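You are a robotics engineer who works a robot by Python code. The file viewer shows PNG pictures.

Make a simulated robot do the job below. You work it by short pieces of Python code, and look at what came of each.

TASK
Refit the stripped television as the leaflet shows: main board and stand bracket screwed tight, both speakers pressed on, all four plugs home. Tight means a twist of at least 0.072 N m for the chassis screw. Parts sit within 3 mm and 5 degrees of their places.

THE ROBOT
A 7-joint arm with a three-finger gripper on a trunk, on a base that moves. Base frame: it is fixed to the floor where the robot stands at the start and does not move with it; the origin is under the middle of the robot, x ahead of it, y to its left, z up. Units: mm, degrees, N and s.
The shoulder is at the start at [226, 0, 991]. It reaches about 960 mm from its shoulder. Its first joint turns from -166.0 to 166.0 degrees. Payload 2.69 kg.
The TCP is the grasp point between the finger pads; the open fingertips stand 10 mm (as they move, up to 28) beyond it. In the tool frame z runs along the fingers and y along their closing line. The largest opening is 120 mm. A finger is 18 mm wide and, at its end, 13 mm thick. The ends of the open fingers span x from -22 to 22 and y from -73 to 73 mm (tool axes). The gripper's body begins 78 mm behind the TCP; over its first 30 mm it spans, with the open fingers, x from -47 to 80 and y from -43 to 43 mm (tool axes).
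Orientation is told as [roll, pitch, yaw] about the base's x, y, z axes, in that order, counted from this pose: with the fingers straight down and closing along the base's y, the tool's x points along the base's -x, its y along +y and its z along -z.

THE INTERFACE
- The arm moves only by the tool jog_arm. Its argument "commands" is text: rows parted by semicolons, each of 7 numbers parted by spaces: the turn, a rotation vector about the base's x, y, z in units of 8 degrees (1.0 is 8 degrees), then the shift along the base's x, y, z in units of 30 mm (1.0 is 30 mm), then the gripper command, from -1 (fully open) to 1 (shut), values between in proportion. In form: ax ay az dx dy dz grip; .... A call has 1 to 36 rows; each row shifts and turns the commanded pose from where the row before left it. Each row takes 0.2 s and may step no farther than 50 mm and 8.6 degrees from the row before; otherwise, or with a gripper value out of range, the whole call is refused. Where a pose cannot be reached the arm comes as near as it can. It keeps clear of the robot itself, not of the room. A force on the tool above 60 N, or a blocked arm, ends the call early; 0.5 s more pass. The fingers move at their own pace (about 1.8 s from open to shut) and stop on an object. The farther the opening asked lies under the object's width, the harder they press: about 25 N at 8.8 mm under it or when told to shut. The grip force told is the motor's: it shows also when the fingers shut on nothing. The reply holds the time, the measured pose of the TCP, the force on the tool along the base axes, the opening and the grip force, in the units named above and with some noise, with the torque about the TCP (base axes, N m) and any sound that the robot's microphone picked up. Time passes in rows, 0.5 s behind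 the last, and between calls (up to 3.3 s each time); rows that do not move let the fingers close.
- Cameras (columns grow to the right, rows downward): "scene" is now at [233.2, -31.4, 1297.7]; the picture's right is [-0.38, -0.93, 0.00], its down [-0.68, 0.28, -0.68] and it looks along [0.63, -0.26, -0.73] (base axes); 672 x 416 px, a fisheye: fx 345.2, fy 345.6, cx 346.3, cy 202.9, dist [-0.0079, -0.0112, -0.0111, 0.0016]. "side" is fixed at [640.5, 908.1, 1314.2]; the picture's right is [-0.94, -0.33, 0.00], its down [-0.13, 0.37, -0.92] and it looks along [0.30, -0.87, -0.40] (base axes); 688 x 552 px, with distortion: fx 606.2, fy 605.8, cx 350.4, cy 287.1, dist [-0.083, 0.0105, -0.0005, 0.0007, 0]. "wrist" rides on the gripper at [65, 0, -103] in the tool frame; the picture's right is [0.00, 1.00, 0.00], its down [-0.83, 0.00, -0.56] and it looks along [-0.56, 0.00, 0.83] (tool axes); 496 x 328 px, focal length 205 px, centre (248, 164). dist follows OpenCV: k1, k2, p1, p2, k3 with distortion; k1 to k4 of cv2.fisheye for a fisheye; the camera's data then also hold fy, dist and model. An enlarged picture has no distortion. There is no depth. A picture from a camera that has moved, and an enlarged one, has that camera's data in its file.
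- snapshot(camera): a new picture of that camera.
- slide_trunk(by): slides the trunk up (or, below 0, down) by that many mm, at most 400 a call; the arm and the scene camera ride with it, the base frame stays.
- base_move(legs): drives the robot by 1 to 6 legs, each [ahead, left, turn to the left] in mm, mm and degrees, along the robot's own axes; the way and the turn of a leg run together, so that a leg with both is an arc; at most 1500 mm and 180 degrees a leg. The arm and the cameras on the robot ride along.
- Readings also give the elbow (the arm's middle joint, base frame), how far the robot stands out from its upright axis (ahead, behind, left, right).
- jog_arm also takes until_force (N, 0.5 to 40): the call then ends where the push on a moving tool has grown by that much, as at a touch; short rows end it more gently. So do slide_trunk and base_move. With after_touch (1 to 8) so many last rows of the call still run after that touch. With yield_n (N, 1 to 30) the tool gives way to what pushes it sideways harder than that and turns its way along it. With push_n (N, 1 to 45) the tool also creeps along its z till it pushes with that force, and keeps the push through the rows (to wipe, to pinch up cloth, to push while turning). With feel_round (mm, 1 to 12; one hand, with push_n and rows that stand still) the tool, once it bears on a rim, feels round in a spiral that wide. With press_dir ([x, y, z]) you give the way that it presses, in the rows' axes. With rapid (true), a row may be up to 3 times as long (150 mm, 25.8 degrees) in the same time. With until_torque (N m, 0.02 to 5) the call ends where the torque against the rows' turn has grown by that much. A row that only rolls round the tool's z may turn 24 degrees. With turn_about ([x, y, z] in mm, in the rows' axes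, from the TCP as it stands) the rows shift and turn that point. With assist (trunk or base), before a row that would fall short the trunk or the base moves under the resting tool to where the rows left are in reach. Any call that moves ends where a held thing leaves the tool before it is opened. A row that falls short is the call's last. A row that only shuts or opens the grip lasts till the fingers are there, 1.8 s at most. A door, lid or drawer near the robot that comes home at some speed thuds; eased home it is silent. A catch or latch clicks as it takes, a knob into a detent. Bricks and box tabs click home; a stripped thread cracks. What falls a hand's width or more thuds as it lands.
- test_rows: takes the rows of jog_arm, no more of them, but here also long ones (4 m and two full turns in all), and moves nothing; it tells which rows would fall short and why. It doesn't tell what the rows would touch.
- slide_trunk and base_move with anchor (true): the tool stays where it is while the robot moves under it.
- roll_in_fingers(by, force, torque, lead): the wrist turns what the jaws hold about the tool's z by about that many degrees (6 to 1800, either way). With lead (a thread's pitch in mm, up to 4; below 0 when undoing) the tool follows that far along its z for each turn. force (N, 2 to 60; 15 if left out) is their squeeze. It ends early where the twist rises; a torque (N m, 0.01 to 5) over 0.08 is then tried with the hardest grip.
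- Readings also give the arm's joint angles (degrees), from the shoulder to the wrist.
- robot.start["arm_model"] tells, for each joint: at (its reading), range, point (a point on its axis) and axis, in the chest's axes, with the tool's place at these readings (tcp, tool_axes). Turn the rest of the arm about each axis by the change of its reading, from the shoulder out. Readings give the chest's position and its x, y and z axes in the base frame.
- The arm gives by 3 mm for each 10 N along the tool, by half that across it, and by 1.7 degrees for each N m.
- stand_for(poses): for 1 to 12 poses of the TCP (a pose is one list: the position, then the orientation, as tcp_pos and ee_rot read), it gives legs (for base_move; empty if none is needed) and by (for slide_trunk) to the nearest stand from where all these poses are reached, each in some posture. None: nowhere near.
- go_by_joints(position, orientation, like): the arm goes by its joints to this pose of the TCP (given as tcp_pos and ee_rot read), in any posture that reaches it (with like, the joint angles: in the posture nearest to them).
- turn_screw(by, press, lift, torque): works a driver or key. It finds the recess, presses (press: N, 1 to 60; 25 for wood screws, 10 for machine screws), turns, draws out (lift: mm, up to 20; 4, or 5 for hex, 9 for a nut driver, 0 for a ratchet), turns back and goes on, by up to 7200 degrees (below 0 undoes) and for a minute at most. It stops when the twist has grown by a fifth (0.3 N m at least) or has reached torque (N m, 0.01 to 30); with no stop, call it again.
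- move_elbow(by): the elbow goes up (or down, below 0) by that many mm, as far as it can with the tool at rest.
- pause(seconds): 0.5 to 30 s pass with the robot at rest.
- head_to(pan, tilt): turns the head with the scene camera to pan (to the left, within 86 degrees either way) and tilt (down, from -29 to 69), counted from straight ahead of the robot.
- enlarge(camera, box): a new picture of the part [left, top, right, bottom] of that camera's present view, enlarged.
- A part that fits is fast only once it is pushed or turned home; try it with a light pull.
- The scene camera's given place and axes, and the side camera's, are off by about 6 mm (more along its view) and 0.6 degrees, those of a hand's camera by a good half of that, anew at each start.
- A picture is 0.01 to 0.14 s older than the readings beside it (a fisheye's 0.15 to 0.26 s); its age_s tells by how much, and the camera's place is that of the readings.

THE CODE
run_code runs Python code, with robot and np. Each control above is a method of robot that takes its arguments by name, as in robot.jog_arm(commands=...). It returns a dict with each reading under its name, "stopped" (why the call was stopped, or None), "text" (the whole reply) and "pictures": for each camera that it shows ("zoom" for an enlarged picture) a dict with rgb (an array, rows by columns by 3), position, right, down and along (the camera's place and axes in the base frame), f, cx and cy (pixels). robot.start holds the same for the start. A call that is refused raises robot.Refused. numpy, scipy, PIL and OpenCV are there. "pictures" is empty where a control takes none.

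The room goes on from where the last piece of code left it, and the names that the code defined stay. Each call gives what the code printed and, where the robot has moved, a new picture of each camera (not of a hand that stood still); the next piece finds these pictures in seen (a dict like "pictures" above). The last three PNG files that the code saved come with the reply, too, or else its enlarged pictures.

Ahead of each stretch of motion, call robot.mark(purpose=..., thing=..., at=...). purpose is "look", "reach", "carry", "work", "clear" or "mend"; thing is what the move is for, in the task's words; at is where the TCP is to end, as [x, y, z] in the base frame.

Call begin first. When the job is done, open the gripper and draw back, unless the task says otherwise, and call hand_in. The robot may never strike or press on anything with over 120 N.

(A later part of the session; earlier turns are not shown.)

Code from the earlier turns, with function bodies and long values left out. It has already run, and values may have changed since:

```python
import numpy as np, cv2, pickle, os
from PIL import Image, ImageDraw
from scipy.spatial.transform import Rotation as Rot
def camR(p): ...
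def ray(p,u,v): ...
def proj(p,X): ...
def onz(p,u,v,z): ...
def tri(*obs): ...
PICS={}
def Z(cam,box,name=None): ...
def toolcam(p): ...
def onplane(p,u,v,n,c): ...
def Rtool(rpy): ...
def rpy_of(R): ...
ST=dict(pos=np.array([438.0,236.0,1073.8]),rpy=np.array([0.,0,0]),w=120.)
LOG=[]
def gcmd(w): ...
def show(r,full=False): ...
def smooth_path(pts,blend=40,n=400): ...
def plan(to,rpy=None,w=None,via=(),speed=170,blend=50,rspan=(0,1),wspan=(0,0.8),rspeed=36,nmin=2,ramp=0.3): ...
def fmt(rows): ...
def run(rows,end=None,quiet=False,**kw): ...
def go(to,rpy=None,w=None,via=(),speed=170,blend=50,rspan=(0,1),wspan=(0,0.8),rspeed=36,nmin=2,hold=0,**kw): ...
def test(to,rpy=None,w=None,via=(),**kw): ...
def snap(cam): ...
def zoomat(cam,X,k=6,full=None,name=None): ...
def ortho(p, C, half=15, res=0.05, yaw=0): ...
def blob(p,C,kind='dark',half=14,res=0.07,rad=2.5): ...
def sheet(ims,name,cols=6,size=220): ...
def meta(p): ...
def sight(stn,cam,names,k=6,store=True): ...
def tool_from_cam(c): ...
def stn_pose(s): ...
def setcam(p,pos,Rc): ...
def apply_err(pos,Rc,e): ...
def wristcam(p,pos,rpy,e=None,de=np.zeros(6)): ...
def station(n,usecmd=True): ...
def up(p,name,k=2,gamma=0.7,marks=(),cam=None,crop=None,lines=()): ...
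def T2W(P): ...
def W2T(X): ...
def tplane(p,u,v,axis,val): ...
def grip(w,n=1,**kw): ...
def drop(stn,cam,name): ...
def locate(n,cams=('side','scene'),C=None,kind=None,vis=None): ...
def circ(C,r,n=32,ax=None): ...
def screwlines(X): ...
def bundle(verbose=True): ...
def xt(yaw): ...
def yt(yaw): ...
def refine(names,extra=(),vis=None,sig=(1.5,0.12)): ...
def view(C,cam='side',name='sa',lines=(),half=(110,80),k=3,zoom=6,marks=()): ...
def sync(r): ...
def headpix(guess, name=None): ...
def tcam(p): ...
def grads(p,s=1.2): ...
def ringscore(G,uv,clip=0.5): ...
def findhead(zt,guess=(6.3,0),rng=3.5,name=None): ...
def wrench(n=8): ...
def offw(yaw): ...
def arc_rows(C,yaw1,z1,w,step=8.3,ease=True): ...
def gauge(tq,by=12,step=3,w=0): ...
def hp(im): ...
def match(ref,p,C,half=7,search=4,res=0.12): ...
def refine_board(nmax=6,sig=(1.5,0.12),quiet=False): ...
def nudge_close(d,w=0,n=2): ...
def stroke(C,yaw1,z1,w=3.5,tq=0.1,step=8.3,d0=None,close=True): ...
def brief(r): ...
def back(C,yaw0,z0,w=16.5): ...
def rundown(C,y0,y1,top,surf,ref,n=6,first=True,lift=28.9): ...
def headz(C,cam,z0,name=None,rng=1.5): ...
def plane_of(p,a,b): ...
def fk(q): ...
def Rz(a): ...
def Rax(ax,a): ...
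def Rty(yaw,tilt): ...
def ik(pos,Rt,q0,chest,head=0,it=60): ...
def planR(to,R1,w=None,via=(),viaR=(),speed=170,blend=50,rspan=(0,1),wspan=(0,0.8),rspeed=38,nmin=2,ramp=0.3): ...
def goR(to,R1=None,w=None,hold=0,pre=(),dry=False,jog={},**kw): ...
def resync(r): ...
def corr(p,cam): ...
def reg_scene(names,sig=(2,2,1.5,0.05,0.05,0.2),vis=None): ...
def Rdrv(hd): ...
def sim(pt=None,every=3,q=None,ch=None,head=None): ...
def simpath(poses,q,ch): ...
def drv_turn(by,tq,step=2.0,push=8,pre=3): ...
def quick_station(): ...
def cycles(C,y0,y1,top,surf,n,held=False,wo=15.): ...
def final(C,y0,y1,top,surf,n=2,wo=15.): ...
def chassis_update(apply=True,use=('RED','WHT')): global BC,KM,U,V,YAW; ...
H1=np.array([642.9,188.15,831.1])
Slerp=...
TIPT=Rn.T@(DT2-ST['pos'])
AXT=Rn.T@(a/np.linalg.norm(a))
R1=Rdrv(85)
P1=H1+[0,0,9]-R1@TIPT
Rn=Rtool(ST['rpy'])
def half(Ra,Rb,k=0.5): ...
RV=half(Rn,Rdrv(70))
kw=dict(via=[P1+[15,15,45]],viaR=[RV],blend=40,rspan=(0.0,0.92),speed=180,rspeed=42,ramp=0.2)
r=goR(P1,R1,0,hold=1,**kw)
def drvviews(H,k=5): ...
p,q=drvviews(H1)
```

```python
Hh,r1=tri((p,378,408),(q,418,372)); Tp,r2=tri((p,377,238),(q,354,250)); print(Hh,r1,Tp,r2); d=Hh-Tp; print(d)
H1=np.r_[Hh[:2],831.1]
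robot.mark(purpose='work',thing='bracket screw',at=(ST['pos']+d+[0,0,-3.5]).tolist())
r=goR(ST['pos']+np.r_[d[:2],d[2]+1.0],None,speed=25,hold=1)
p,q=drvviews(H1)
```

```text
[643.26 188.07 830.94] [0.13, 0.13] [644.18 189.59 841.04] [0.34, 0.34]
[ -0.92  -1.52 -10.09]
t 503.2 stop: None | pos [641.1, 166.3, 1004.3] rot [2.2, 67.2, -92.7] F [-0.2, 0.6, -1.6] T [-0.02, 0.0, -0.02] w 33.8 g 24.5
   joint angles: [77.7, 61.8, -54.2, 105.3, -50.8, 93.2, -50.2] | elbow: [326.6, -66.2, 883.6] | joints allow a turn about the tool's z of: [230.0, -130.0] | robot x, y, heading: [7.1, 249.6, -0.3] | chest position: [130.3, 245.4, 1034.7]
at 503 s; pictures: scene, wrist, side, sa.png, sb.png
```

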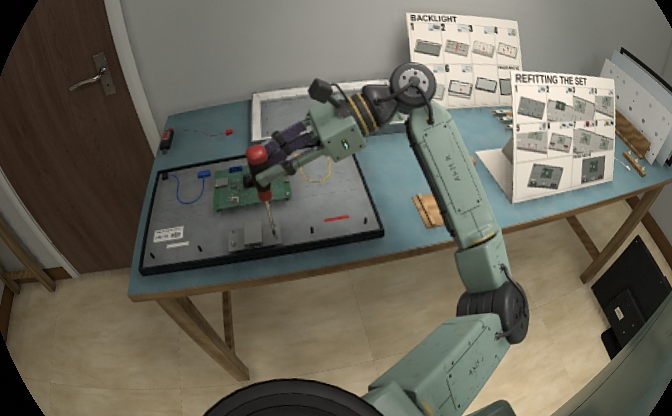

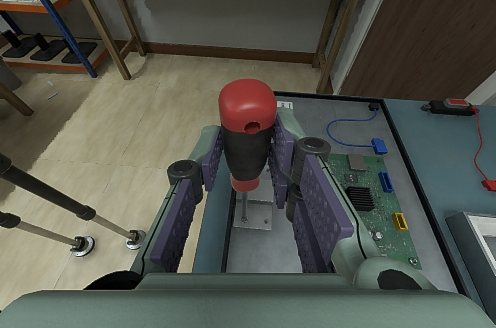

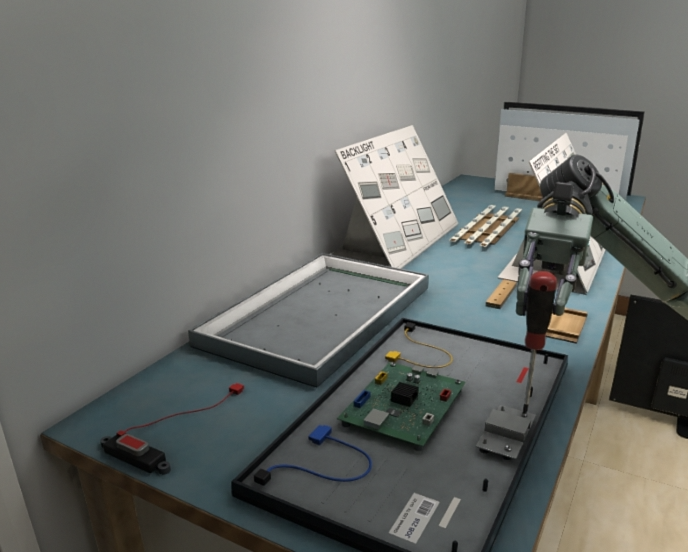

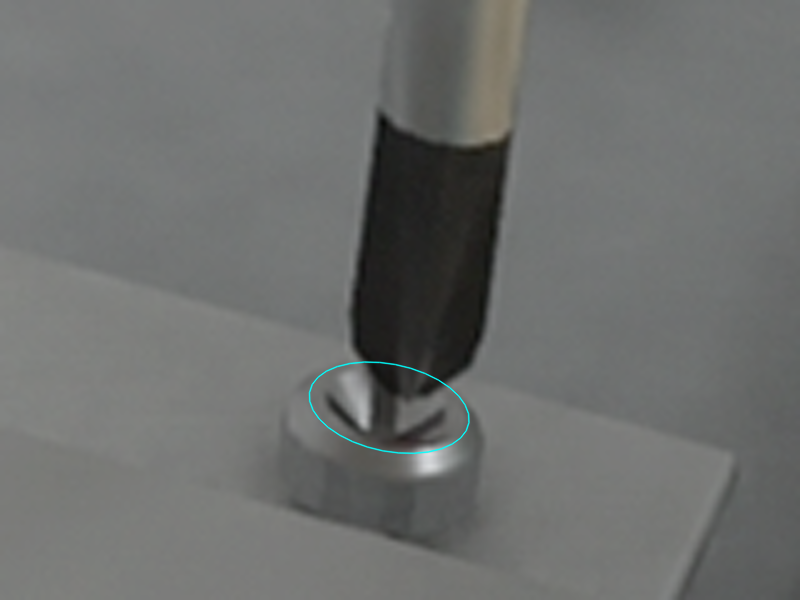

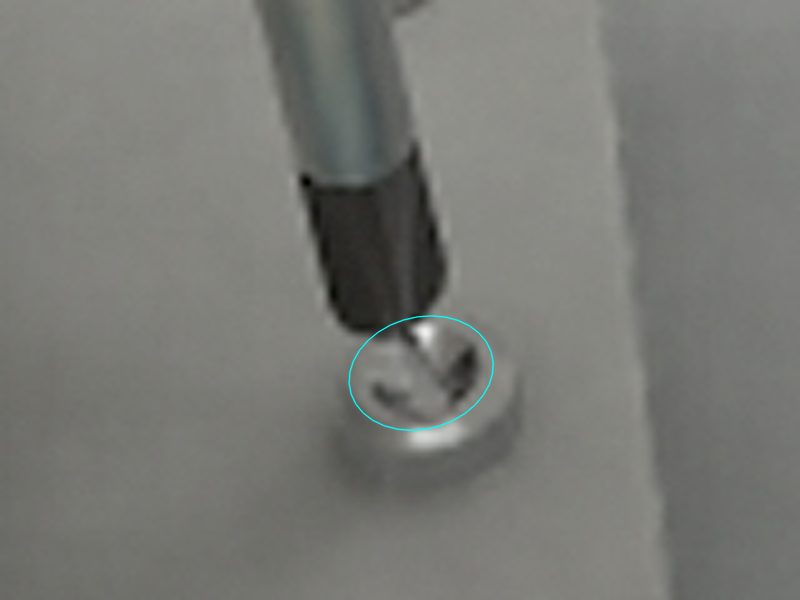

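```python
Hh,r1=tri((p,387,406),(q,421,373)); Tp,r2=tri((p,409,393),(q,399,326)); print(Hh,r1,Tp,r2); d=Hh-Tp; print(d)
p,q=drvviews(H1)
quick_station(); w=view(H1,'wrist','sw',half=(60,45),k=7,zoom=6)
```

```text
[643.32 188.06 831.1 ] [0.06, 0.06] [643.25 188.98 833.65] [1.11, 1.11]
[ 0.07 -0.92 -2.54]
at 503 s; pictures: sa.png, sb.png, sw.png
```

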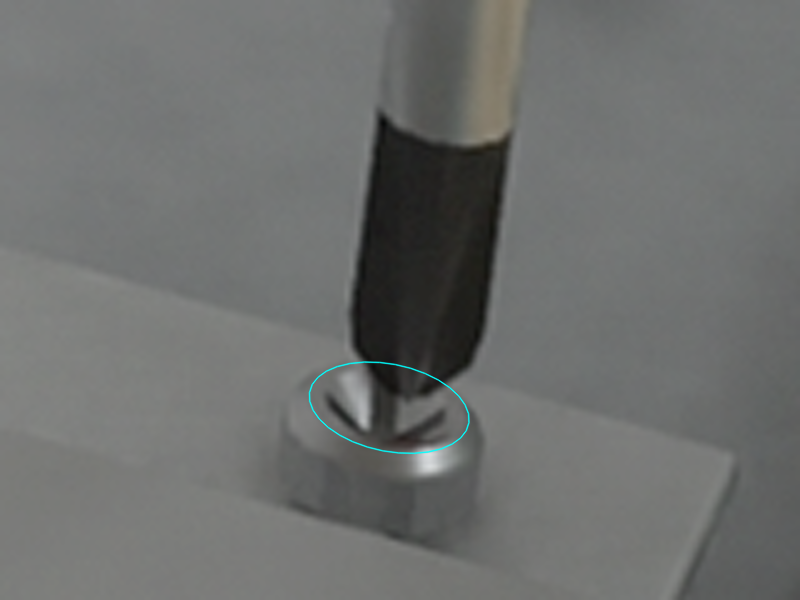

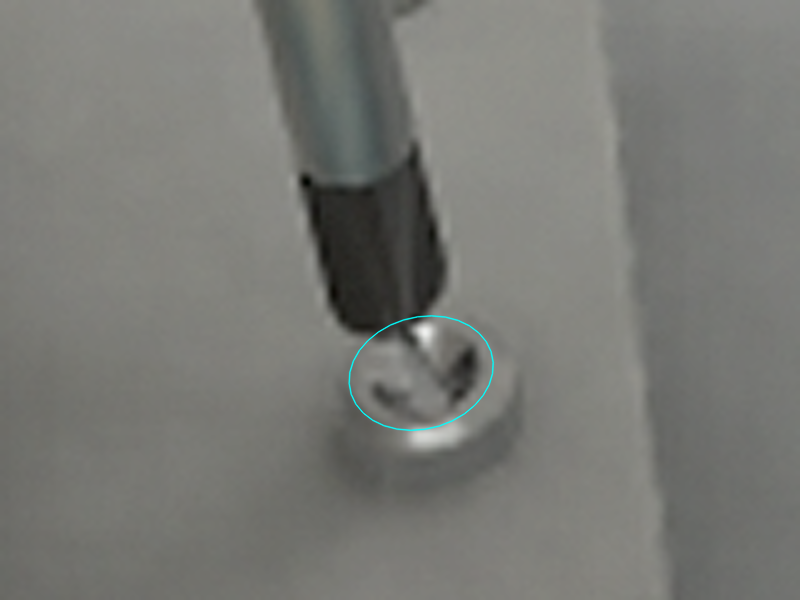

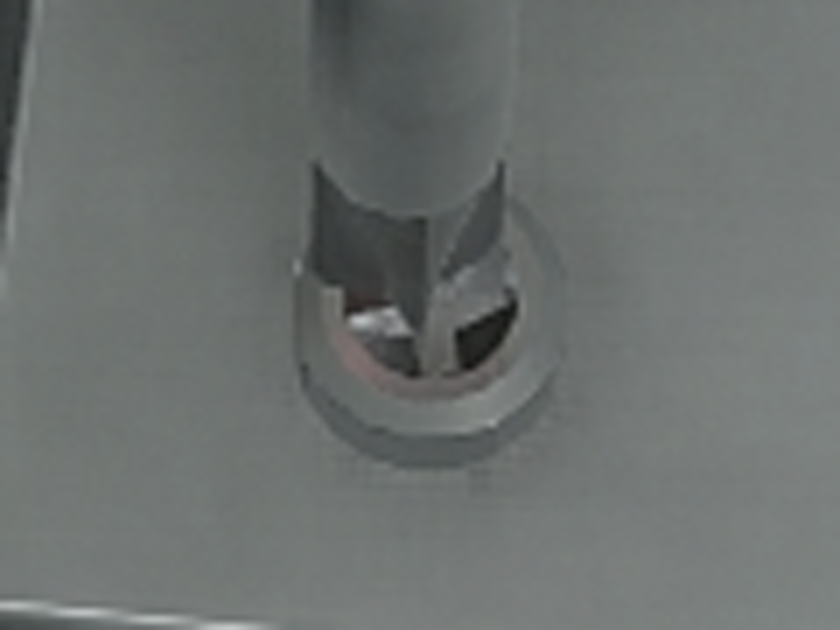

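```python
print(tri((p,445,122),(q,359,160)))
def drv_down(d,n=8,step=0.8,f=4):
    rows=[np.r_[0,0,0,np.array([d[0],d[1],-0.4])/30,1]]+[np.r_[0,0,0,0,0,-step/30,1]]*n
    end=dict(pos=ST['pos']+sum(x[3:6] for x in rows)*30,rpy=ST['rpy'],w=0)
    return run(rows,end,until_force=f)
r=drv_down([0.75,-0.6],n=9)
p,q=drvviews(H1)
quick_station(); w=view(H1,'wrist','sw',half=(60,45),k=7,zoom=6)
```

```text
(array([642.98, 188.82, 848.23]), [0.65, 0.65])
t 505.5 stop: stopped in row 9: the force on the tool changed by as much as was asked; the commanded pose now lies on the row's line, as far along as the tool got | pos [641.5, 164.6, 1001.1] rot [2.5, 67.5, -92.4] F [0.5, 1.0, 0.5] T [0.18, -0.1, 0.0] w 33.8 g 25.0
   joint angles: [77.9, 61.2, -54.4, 105.1, -51.1, 93.3, -50.8] | elbow: [326.7, -64.9, 880.5] | joints allow a turn about the tool's z of: [230.0, -130.0] | robot x, y, heading: [7.1, 249.6, -0.3] | chest position: [130.2, 245.5, 1034.7] | stopped in row 9: the force on the tool changed by as much as was asked; the commanded pose now lies on the row's line, as far along as the tool got
at 505 s; pictures: scene, wrist, side, sa.png, sb.png, sw.png
```

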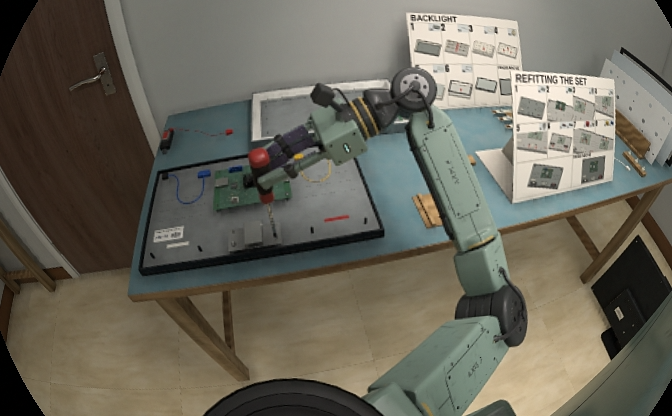

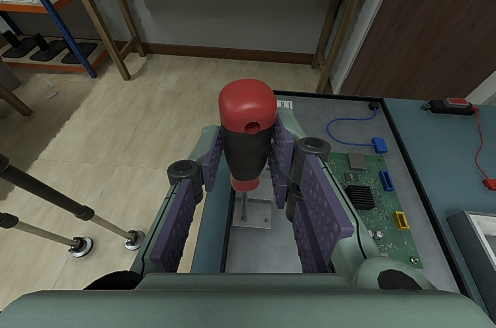

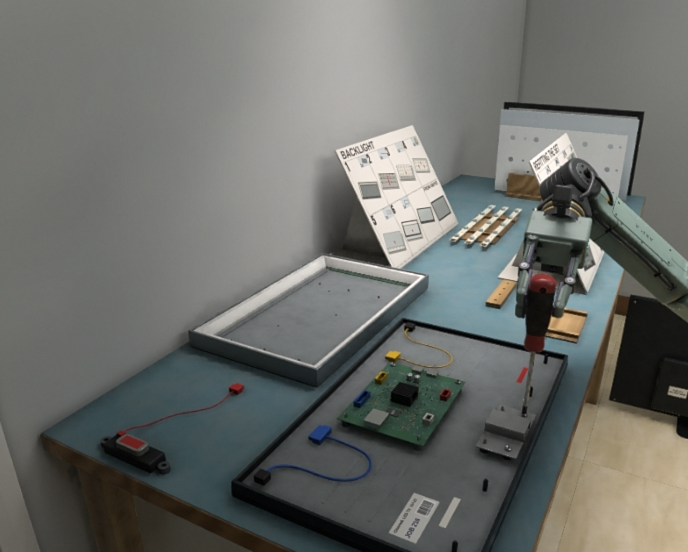

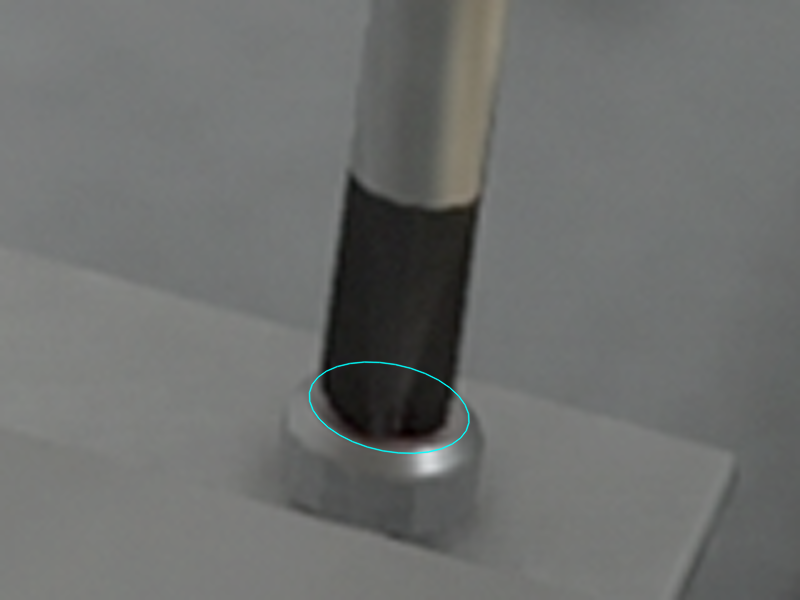

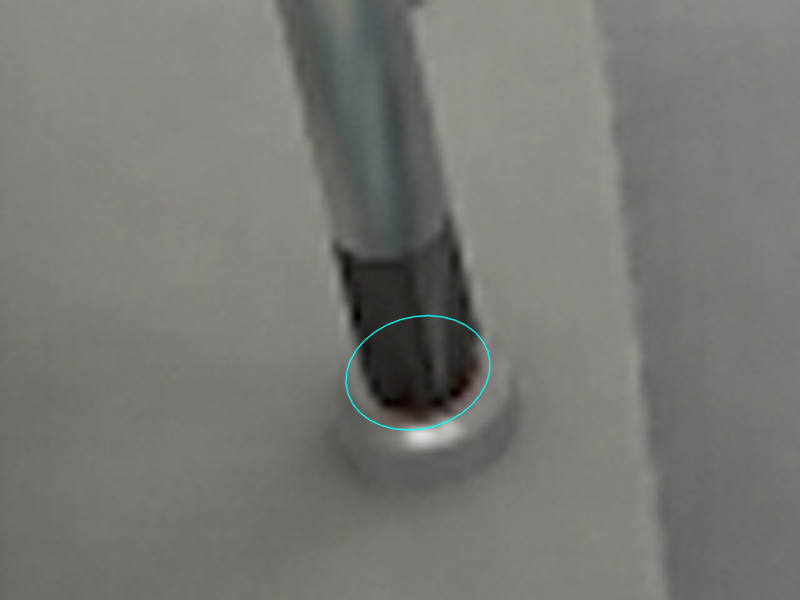

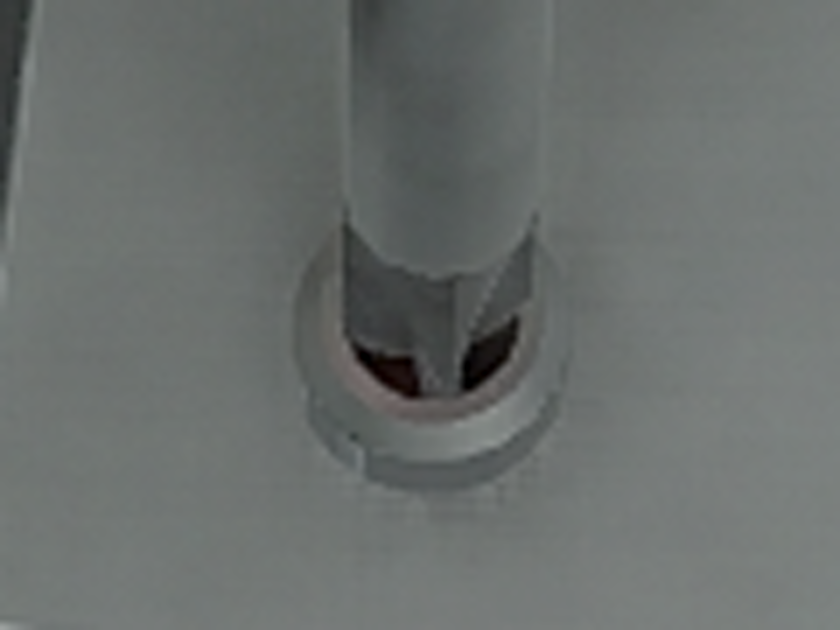

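```python
r=drv_turn(40,0.14)
print(r['text'])
p,q=drvviews(H1)
quick_station(); w=view(H1,'wrist','sw',half=(60,45),k=7,zoom=6)
```

```text
t 510.5 stop: None | pos [627.6, 169.3, 1001.2] rot [1.0, 67.9, -133.3] F [-1.2, 1.7, 9.7] T [0.43, 0.11, 0.05] w 33.8 g 25.0
   joint angles: [97.0, 53.9, -59.1, 134.9, -78.3, 70.3, -16.7] | elbow: [225.4, -56.1, 836.6] | joints allow a turn about the tool's z of: [240.0, -150.0] | robot x, y, heading: [7.1, 249.6, -0.3] | chest position: [131.6, 246.1, 1034.8]
turned [  0.6    0.38 -39.51]
time: 510.5
tcp_pos: [627.6, 169.3, 1001.2]
ee_rot: [1.0, 67.9, -133.3]
wrist_force: [-1.2, 1.7, 9.7]
ft_torque: [0.43, 0.11, 0.05]
gripper_width: 33.8
grasp_force: 25.0
joint angles: [97.0, 53.9, -59.1, 134.9, -78.3, 70.3, -16.7]
elbow: [225.4, -56.1, 836.6]
joints allow a turn about the tool's z of: [240.0, -150.0]
trunk travel left (down, up): [-612.0, 1.0]
robot x, y, heading: [7.1, 249.6, -0.3]
stands out: [667.0, 306.0, 306.0, 376.0]
chest position: [131.6, 246.1, 1034.8]
chest axes: [[1.0, 0.0007, 0.0007], [-0.0007, 1.0, -0.0001], [-0.0007, 0.0001, 1.0]]
head pan, tilt: [-22.1, 47.3]
at 510 s; pictures: scene, wrist, side, sa.png, sb.png, sw.png
```

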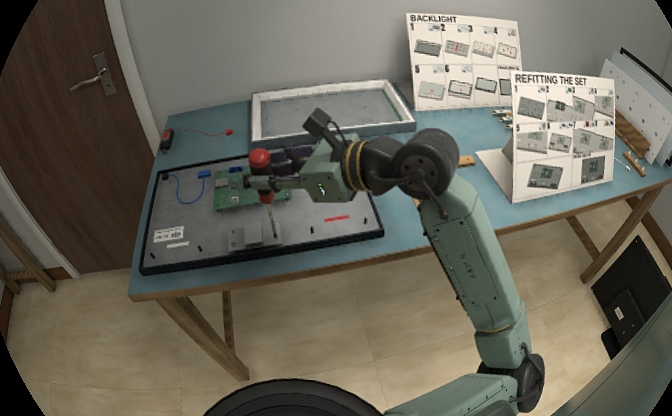

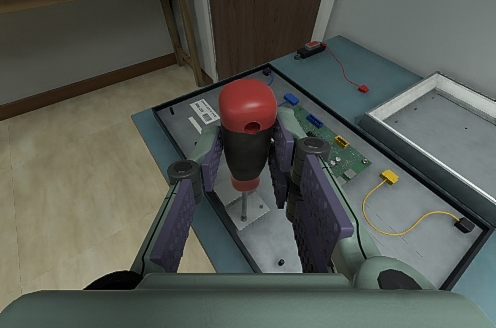

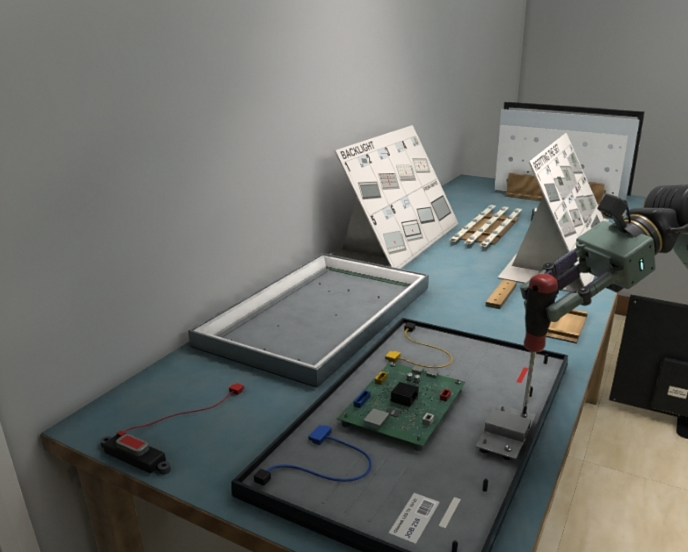

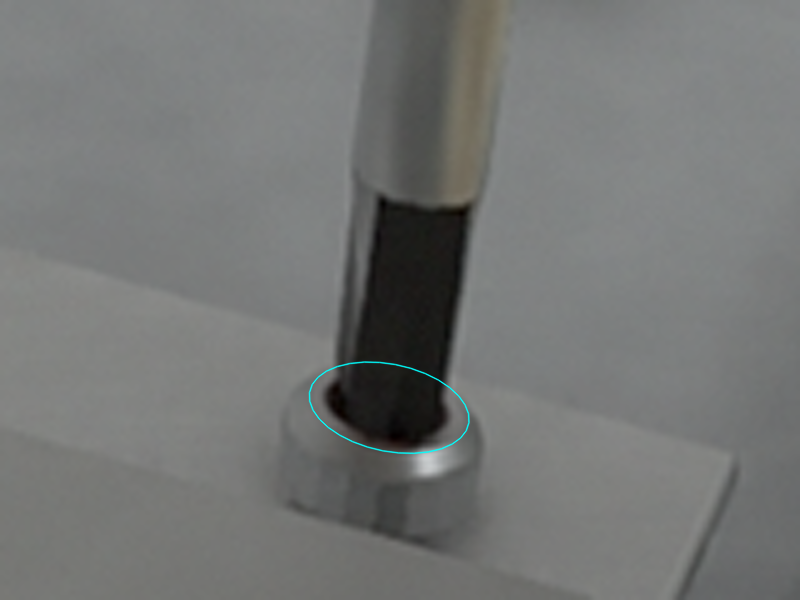

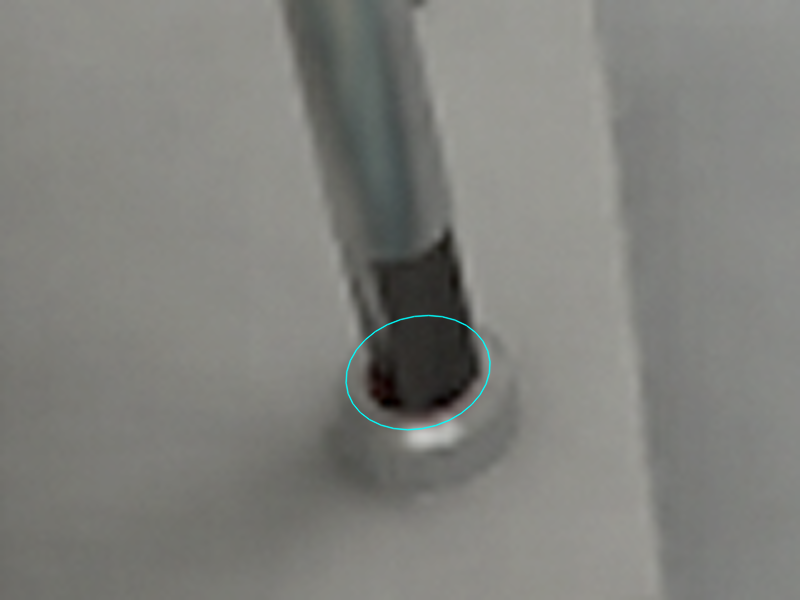

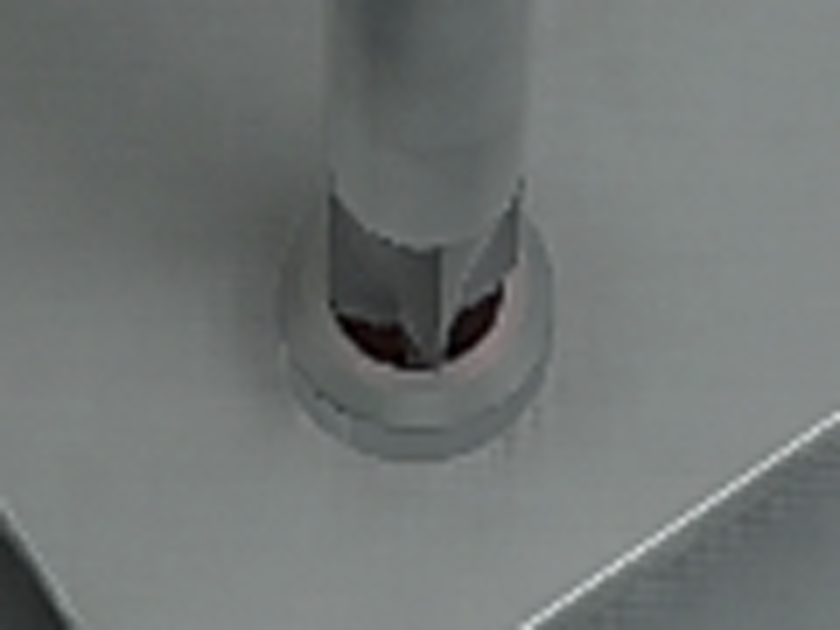

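```python
def drv_rows(by,n=None,dz=0,R=None):
    R=Rtool(ST['rpy']) if R is None else R; off=R@TIPT; n=n or int(np.ceil(abs(by)/4)); rows=[]
    for i in range(n):
        a,b=by*i/n,by*(i+1)/n; dx=-(Rz(b)@off-Rz(a)@off)+[0,0,dz/n]
        rows.append(np.r_[0,0,by/n/8,dx/30,1])
    return rows
print(robot.test_rows(commands=fmt(drv_rows(-40,20)))['text'])
print(robot.test_rows(commands=fmt(drv_rows(100,25)))['text'])
qq=np.array(LOG[-1]['joint angles']); ch=np.array(LOG[-1]['chest position'])
for hd in [45,35,25,20,15,45,65,85,100,110,120,135]:
    R=Rdrv(hd); qq,e,el,wr=ik(H1-R@TIPT,R,qq,ch); print('  ',hd,qq.round(0),round(e,1),el.round(0),wr.round(0))
```

```text
every row is in reach
would fall short: row 24, 25 (row 24: joint 6 at its end (1 is at the shoulder); short by 1.0 mm and 4.0 degrees; no clear posture reaches the last pose from here; it does with the base 100.0 mm ahead and 0.0 to the left; it does with the tool turned by [5.0, -3.0, -14.0] degrees about the base axes; with assist the robot looks for a place from which the rows are in reach)
   45 [ 96.  55. -59. 135. -79.  70. -15.] 0.2 [229. -62. 845.] [ 476.   20. 1096.]
   35 [ 99.  56. -61. 142. -90.  67.  -2.] 0.0 [213. -63. 847.] [ 450.   52. 1096.]
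   25 [ 100.   57.  -62.  147. -103.   67.   13.] 17.0 [209. -66. 853.] [ 436.   77. 1096.]
   20 [  99.   58.  -62.  147. -109.   69.   20.] 43.4 [212. -68. 857.] [ 439.   81. 1096.]
   15 [  98.   58.  -63.  147. -116.   72.   28.] 68.0 [218. -70. 859.] [ 443.   86. 1095.]
   45 [ 97.  56. -60. 135. -79.  69. -15.] 0.0 [224. -65. 851.] [ 477.   20. 1096.]
   65 [ 88.  59. -57. 120. -61.  79. -36.] 0.0 [270. -71. 864.] [ 544.  -27. 1096.]
   85 [ 78.  63. -56. 105. -50.  92. -51.] 0.0 [326. -72. 891.] [ 623.  -48. 1096.]
   100 [ 71.  68. -57.  94. -43. 102. -61.] 0.0 [372. -66. 917.] [ 685.  -45. 1096.]
   110 [ 66.  71. -59.  87. -40. 109. -67.] 0.0 [401. -58. 937.] [ 725.  -34. 1096.]
   120 [ 62.  76. -63.  80. -35. 115. -75.] 0.1 [427. -50. 965.] [ 762.  -16. 1096.]
   135 [  52.  116. -119.   72.   -1.  115. -123.] 2.0 [ 459.    3. 1177.] [ 811.   21. 1096.]
at 510 s; pictures: scene, wrist, side
```

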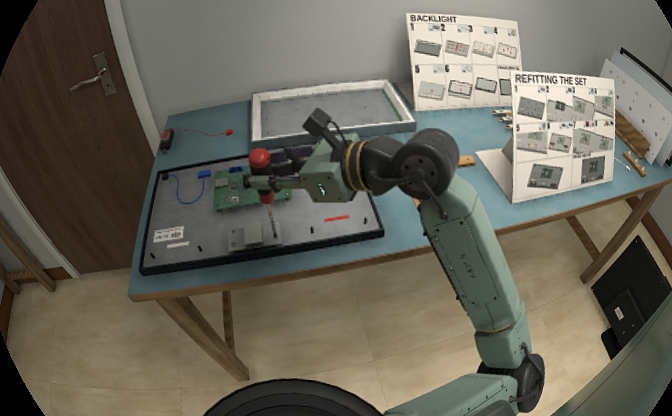

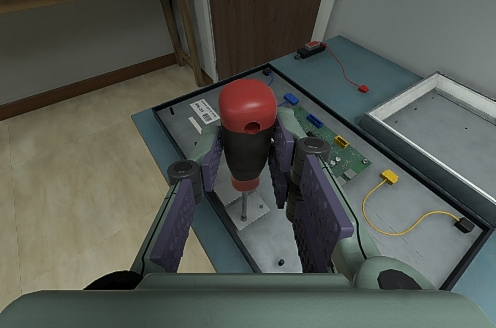

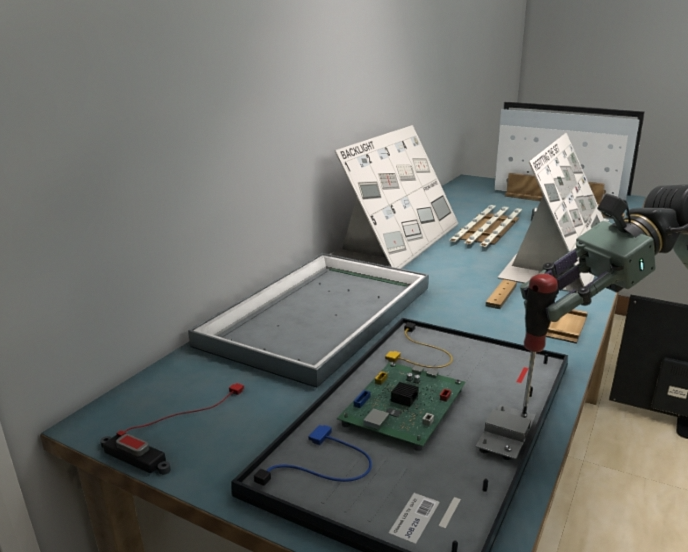

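```python
def axtq(r):
    off=Rtool(r['ee_rot'])@TIPT; F=np.array(r['wrist_force']); return round(r['ft_torque'][2]-(off[0]*F[1]-off[1]*F[0])/1000,3)
def hdnow(r):
    f=np.array([0,0,1.])-AXT*AXT[2]; v=Rtool(r['ee_rot'])@f; return np.degrees(np.arctan2(v[1],v[0])).round(1)
r=drv_turn(21,0.14,step=2.6,pre=1)
print(axtq(r),hdnow(r))
p,q=drvviews(H1)
quick_station(); w=view(H1,'wrist','sw',half=(60,45),k=7,zoom=6)
```

```text
t 512.5 stop: None | pos [623.8, 174.5, 1001.2] rot [0.3, 67.5, -150.6] F [-0.8, 1.6, 6.1] T [0.47, 0.06, 0.08] w 33.8 g 24.7
   joint angles: [100.5, 54.6, -61.7, 146.4, -97.6, 67.1, 5.8] | elbow: [205.6, -57.7, 840.7] | out of reach, approached as far as the arm can: row 9 (row 9: joint 4 at its end (1 is at the shoulder); short by 1.0 mm and 2.0 degrees) | joints allow a turn about the tool's z of: [170.0, -180.0] | robot x, y, heading: [7.1, 249.6, -0.3] | chest position: [131.7, 246.2, 1034.8]
turned [ -0.04   0.48 -16.65]
0.042 28.7
at 513 s; pictures: scene, wrist, side, sa.png, sb.png, sw.png
```

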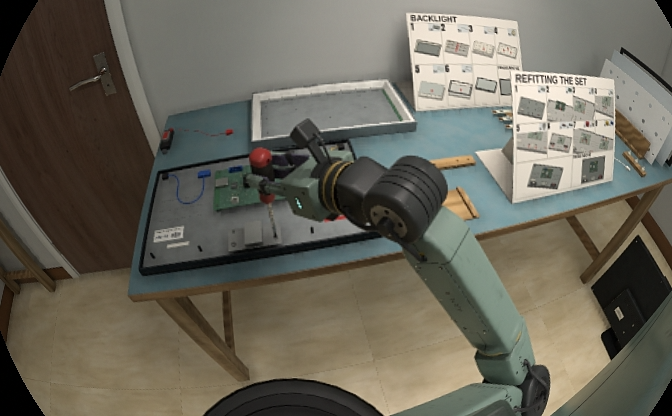

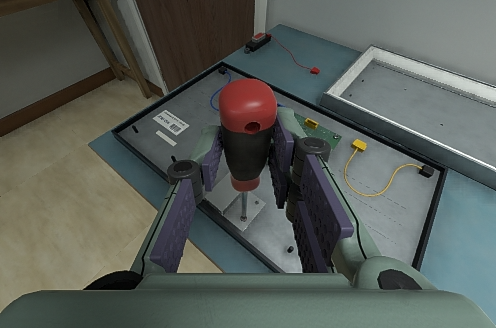

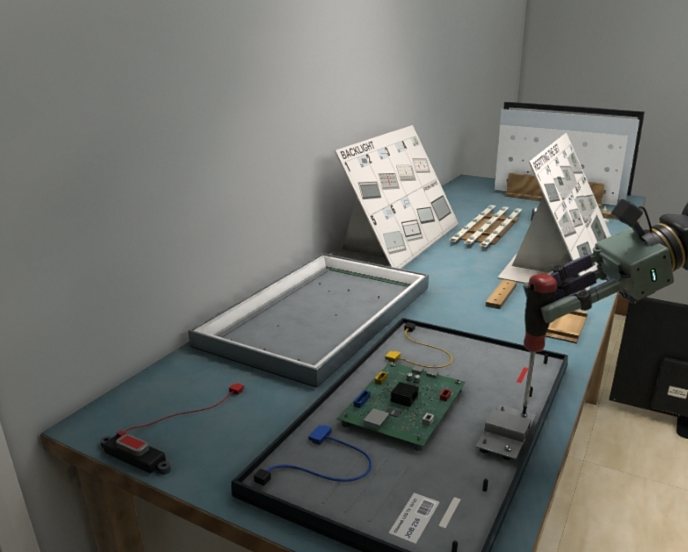

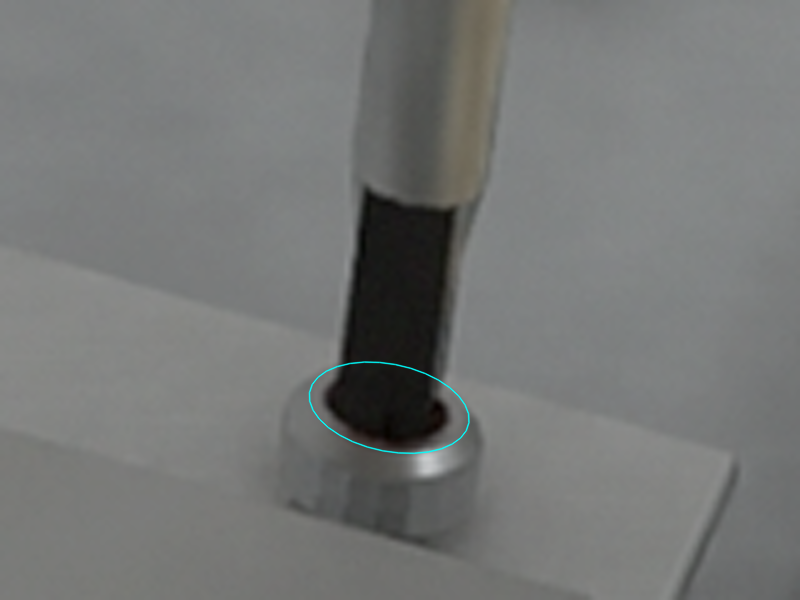

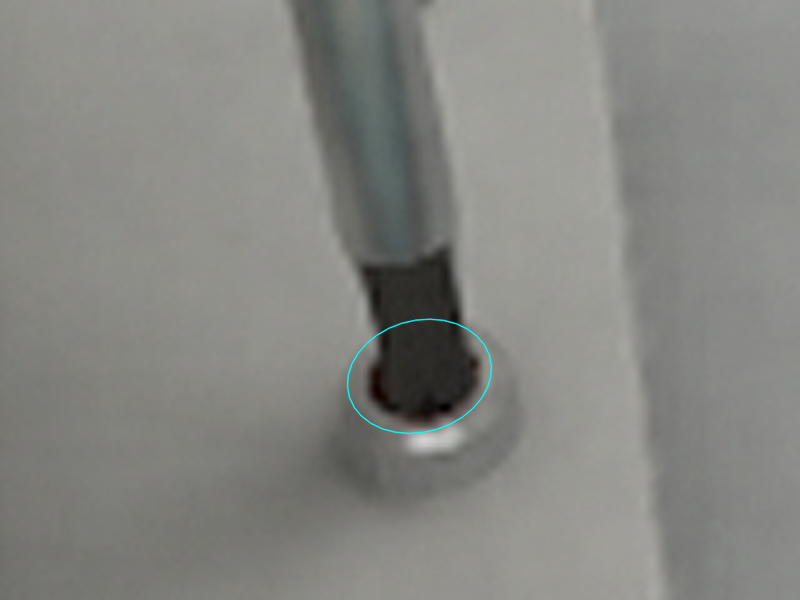

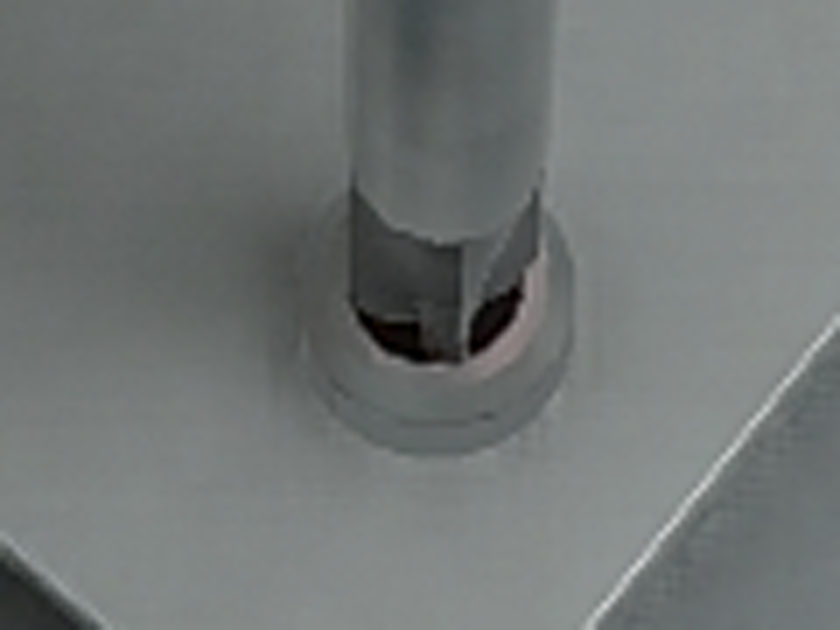

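```python
R=Rtool(ST['rpy'])
print('tip now by model',ST['pos']+R@TIPT)
R2=Rdrv(121); P2=H1+[0,0,3.0]-R2@TIPT
rows=[np.r_[0,0,0,0,0,3.5/30,1]]*2
rr=drv_rows(92,13); pos=ST['pos']+[0,0,5.5]+sum(x[3:6] for x in rr)*30
print(pos,P2,robot.test_rows(commands=fmt(rows+rr))['text'])
r=run(rows+rr+[np.r_[np.zeros(6),1]],dict(pos=pos,rpy=rpy_of(Rz(92)@R),w=0))
print(hdnow(r),np.array(r['tcp_pos'])+Rtool(r['ee_rot'])@TIPT, Rtool(r['ee_rot'])@AXT)
p,q=drvviews(H1)
quick_station(); w=view(H1,'wrist','sw',half=(60,45),k=7,zoom=6)
```

```text
tip now by model [640.93 187.59 828.42]
[ 654.6   170.93 1006.7 ] [ 654.28  171.43 1007.07] every row is in reach
t 516.2 stop: None | pos [655.0, 171.4, 1005.0] rot [2.2, 67.2, -57.4] F [0.1, 0.5, -0.8] T [0.01, -0.02, -0.01] w 33.8 g 24.9
   joint angles: [61.5, 76.6, -63.3, 80.0, -34.7, 115.2, -75.3] | elbow: [430.6, -51.0, 966.9] | joints allow a turn about the tool's z of: [290.0, -90.0] | robot x, y, heading: [7.1, 249.6, -0.3] | chest position: [131.8, 245.9, 1036.0]
120.2 [643.84 188.58 832.09] [-0.  0. -1.]
at 516 s; pictures: scene, wrist, side, sa.png, sb.png, sw.png
```

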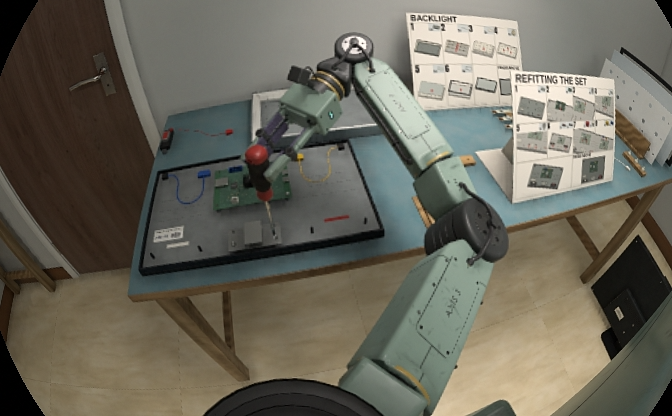

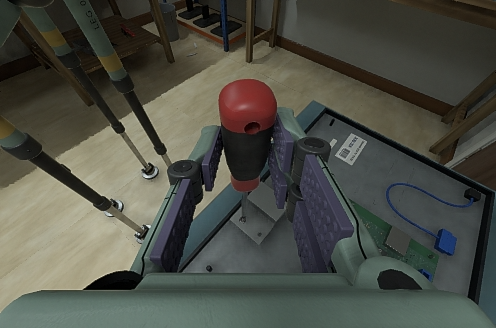

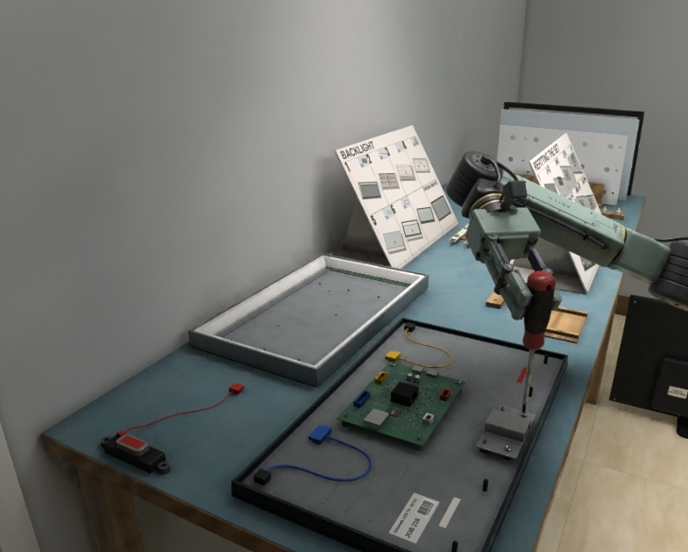

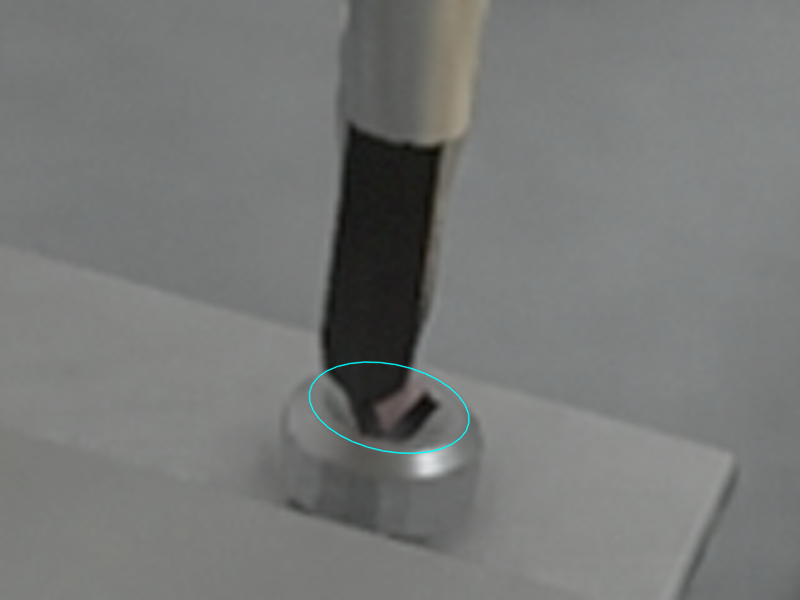

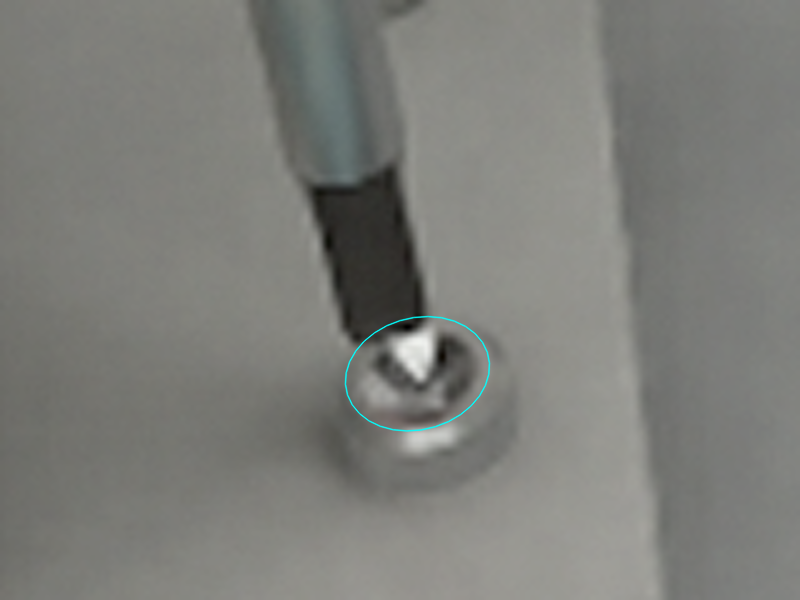

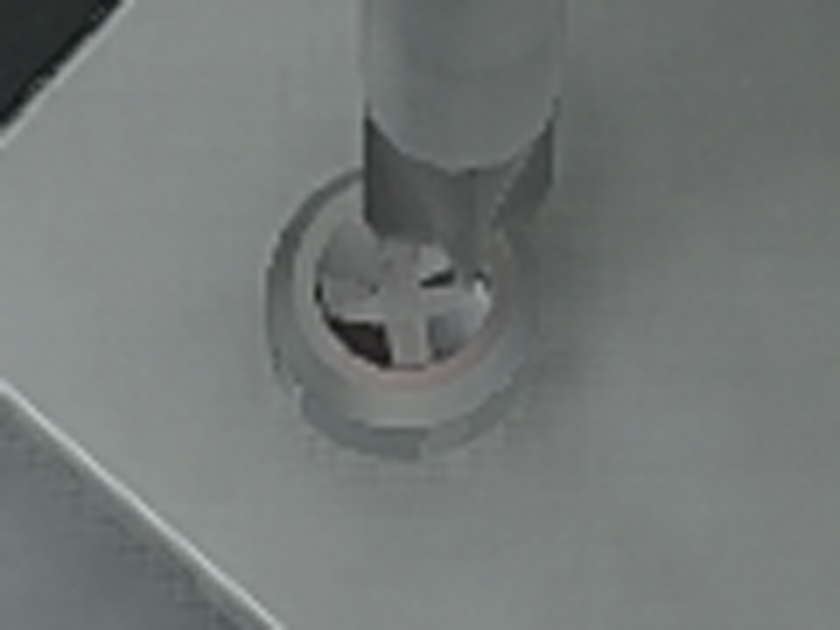

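```python
r=drv_down([-1.05,-1.55],n=9)
p,q=drvviews(H1)
quick_station(); w=view(H1,'wrist','sw',half=(60,45),k=7,zoom=6)
```

```text
t 518.4 stop: stopped in row 9: the force on the tool changed by as much as was asked; the commanded pose now lies on the row's line, as far along as the tool got | pos [654.3, 168.5, 1002.1] rot [2.2, 67.2, -57.4] F [-0.2, -0.4, -0.3] T [0.07, 0.02, 0.02] w 33.8 g 25.0
   joint angles: [64.1, 81.4, -70.6, 80.1, -30.4, 112.2, -80.8] | elbow: [415.8, -61.7, 992.7] | joints allow a turn about the tool's z of: [290.0, -90.0] | robot x, y, heading: [7.1, 249.6, -0.3] | chest position: [131.7, 245.9, 1035.5] | stopped in row 9: the force on the tool changed by as much as was asked; the commanded pose now lies on the row's line, as far along as the tool got
at 518 s; pictures: scene, wrist, side, sa.png, sb.png, sw.png
```

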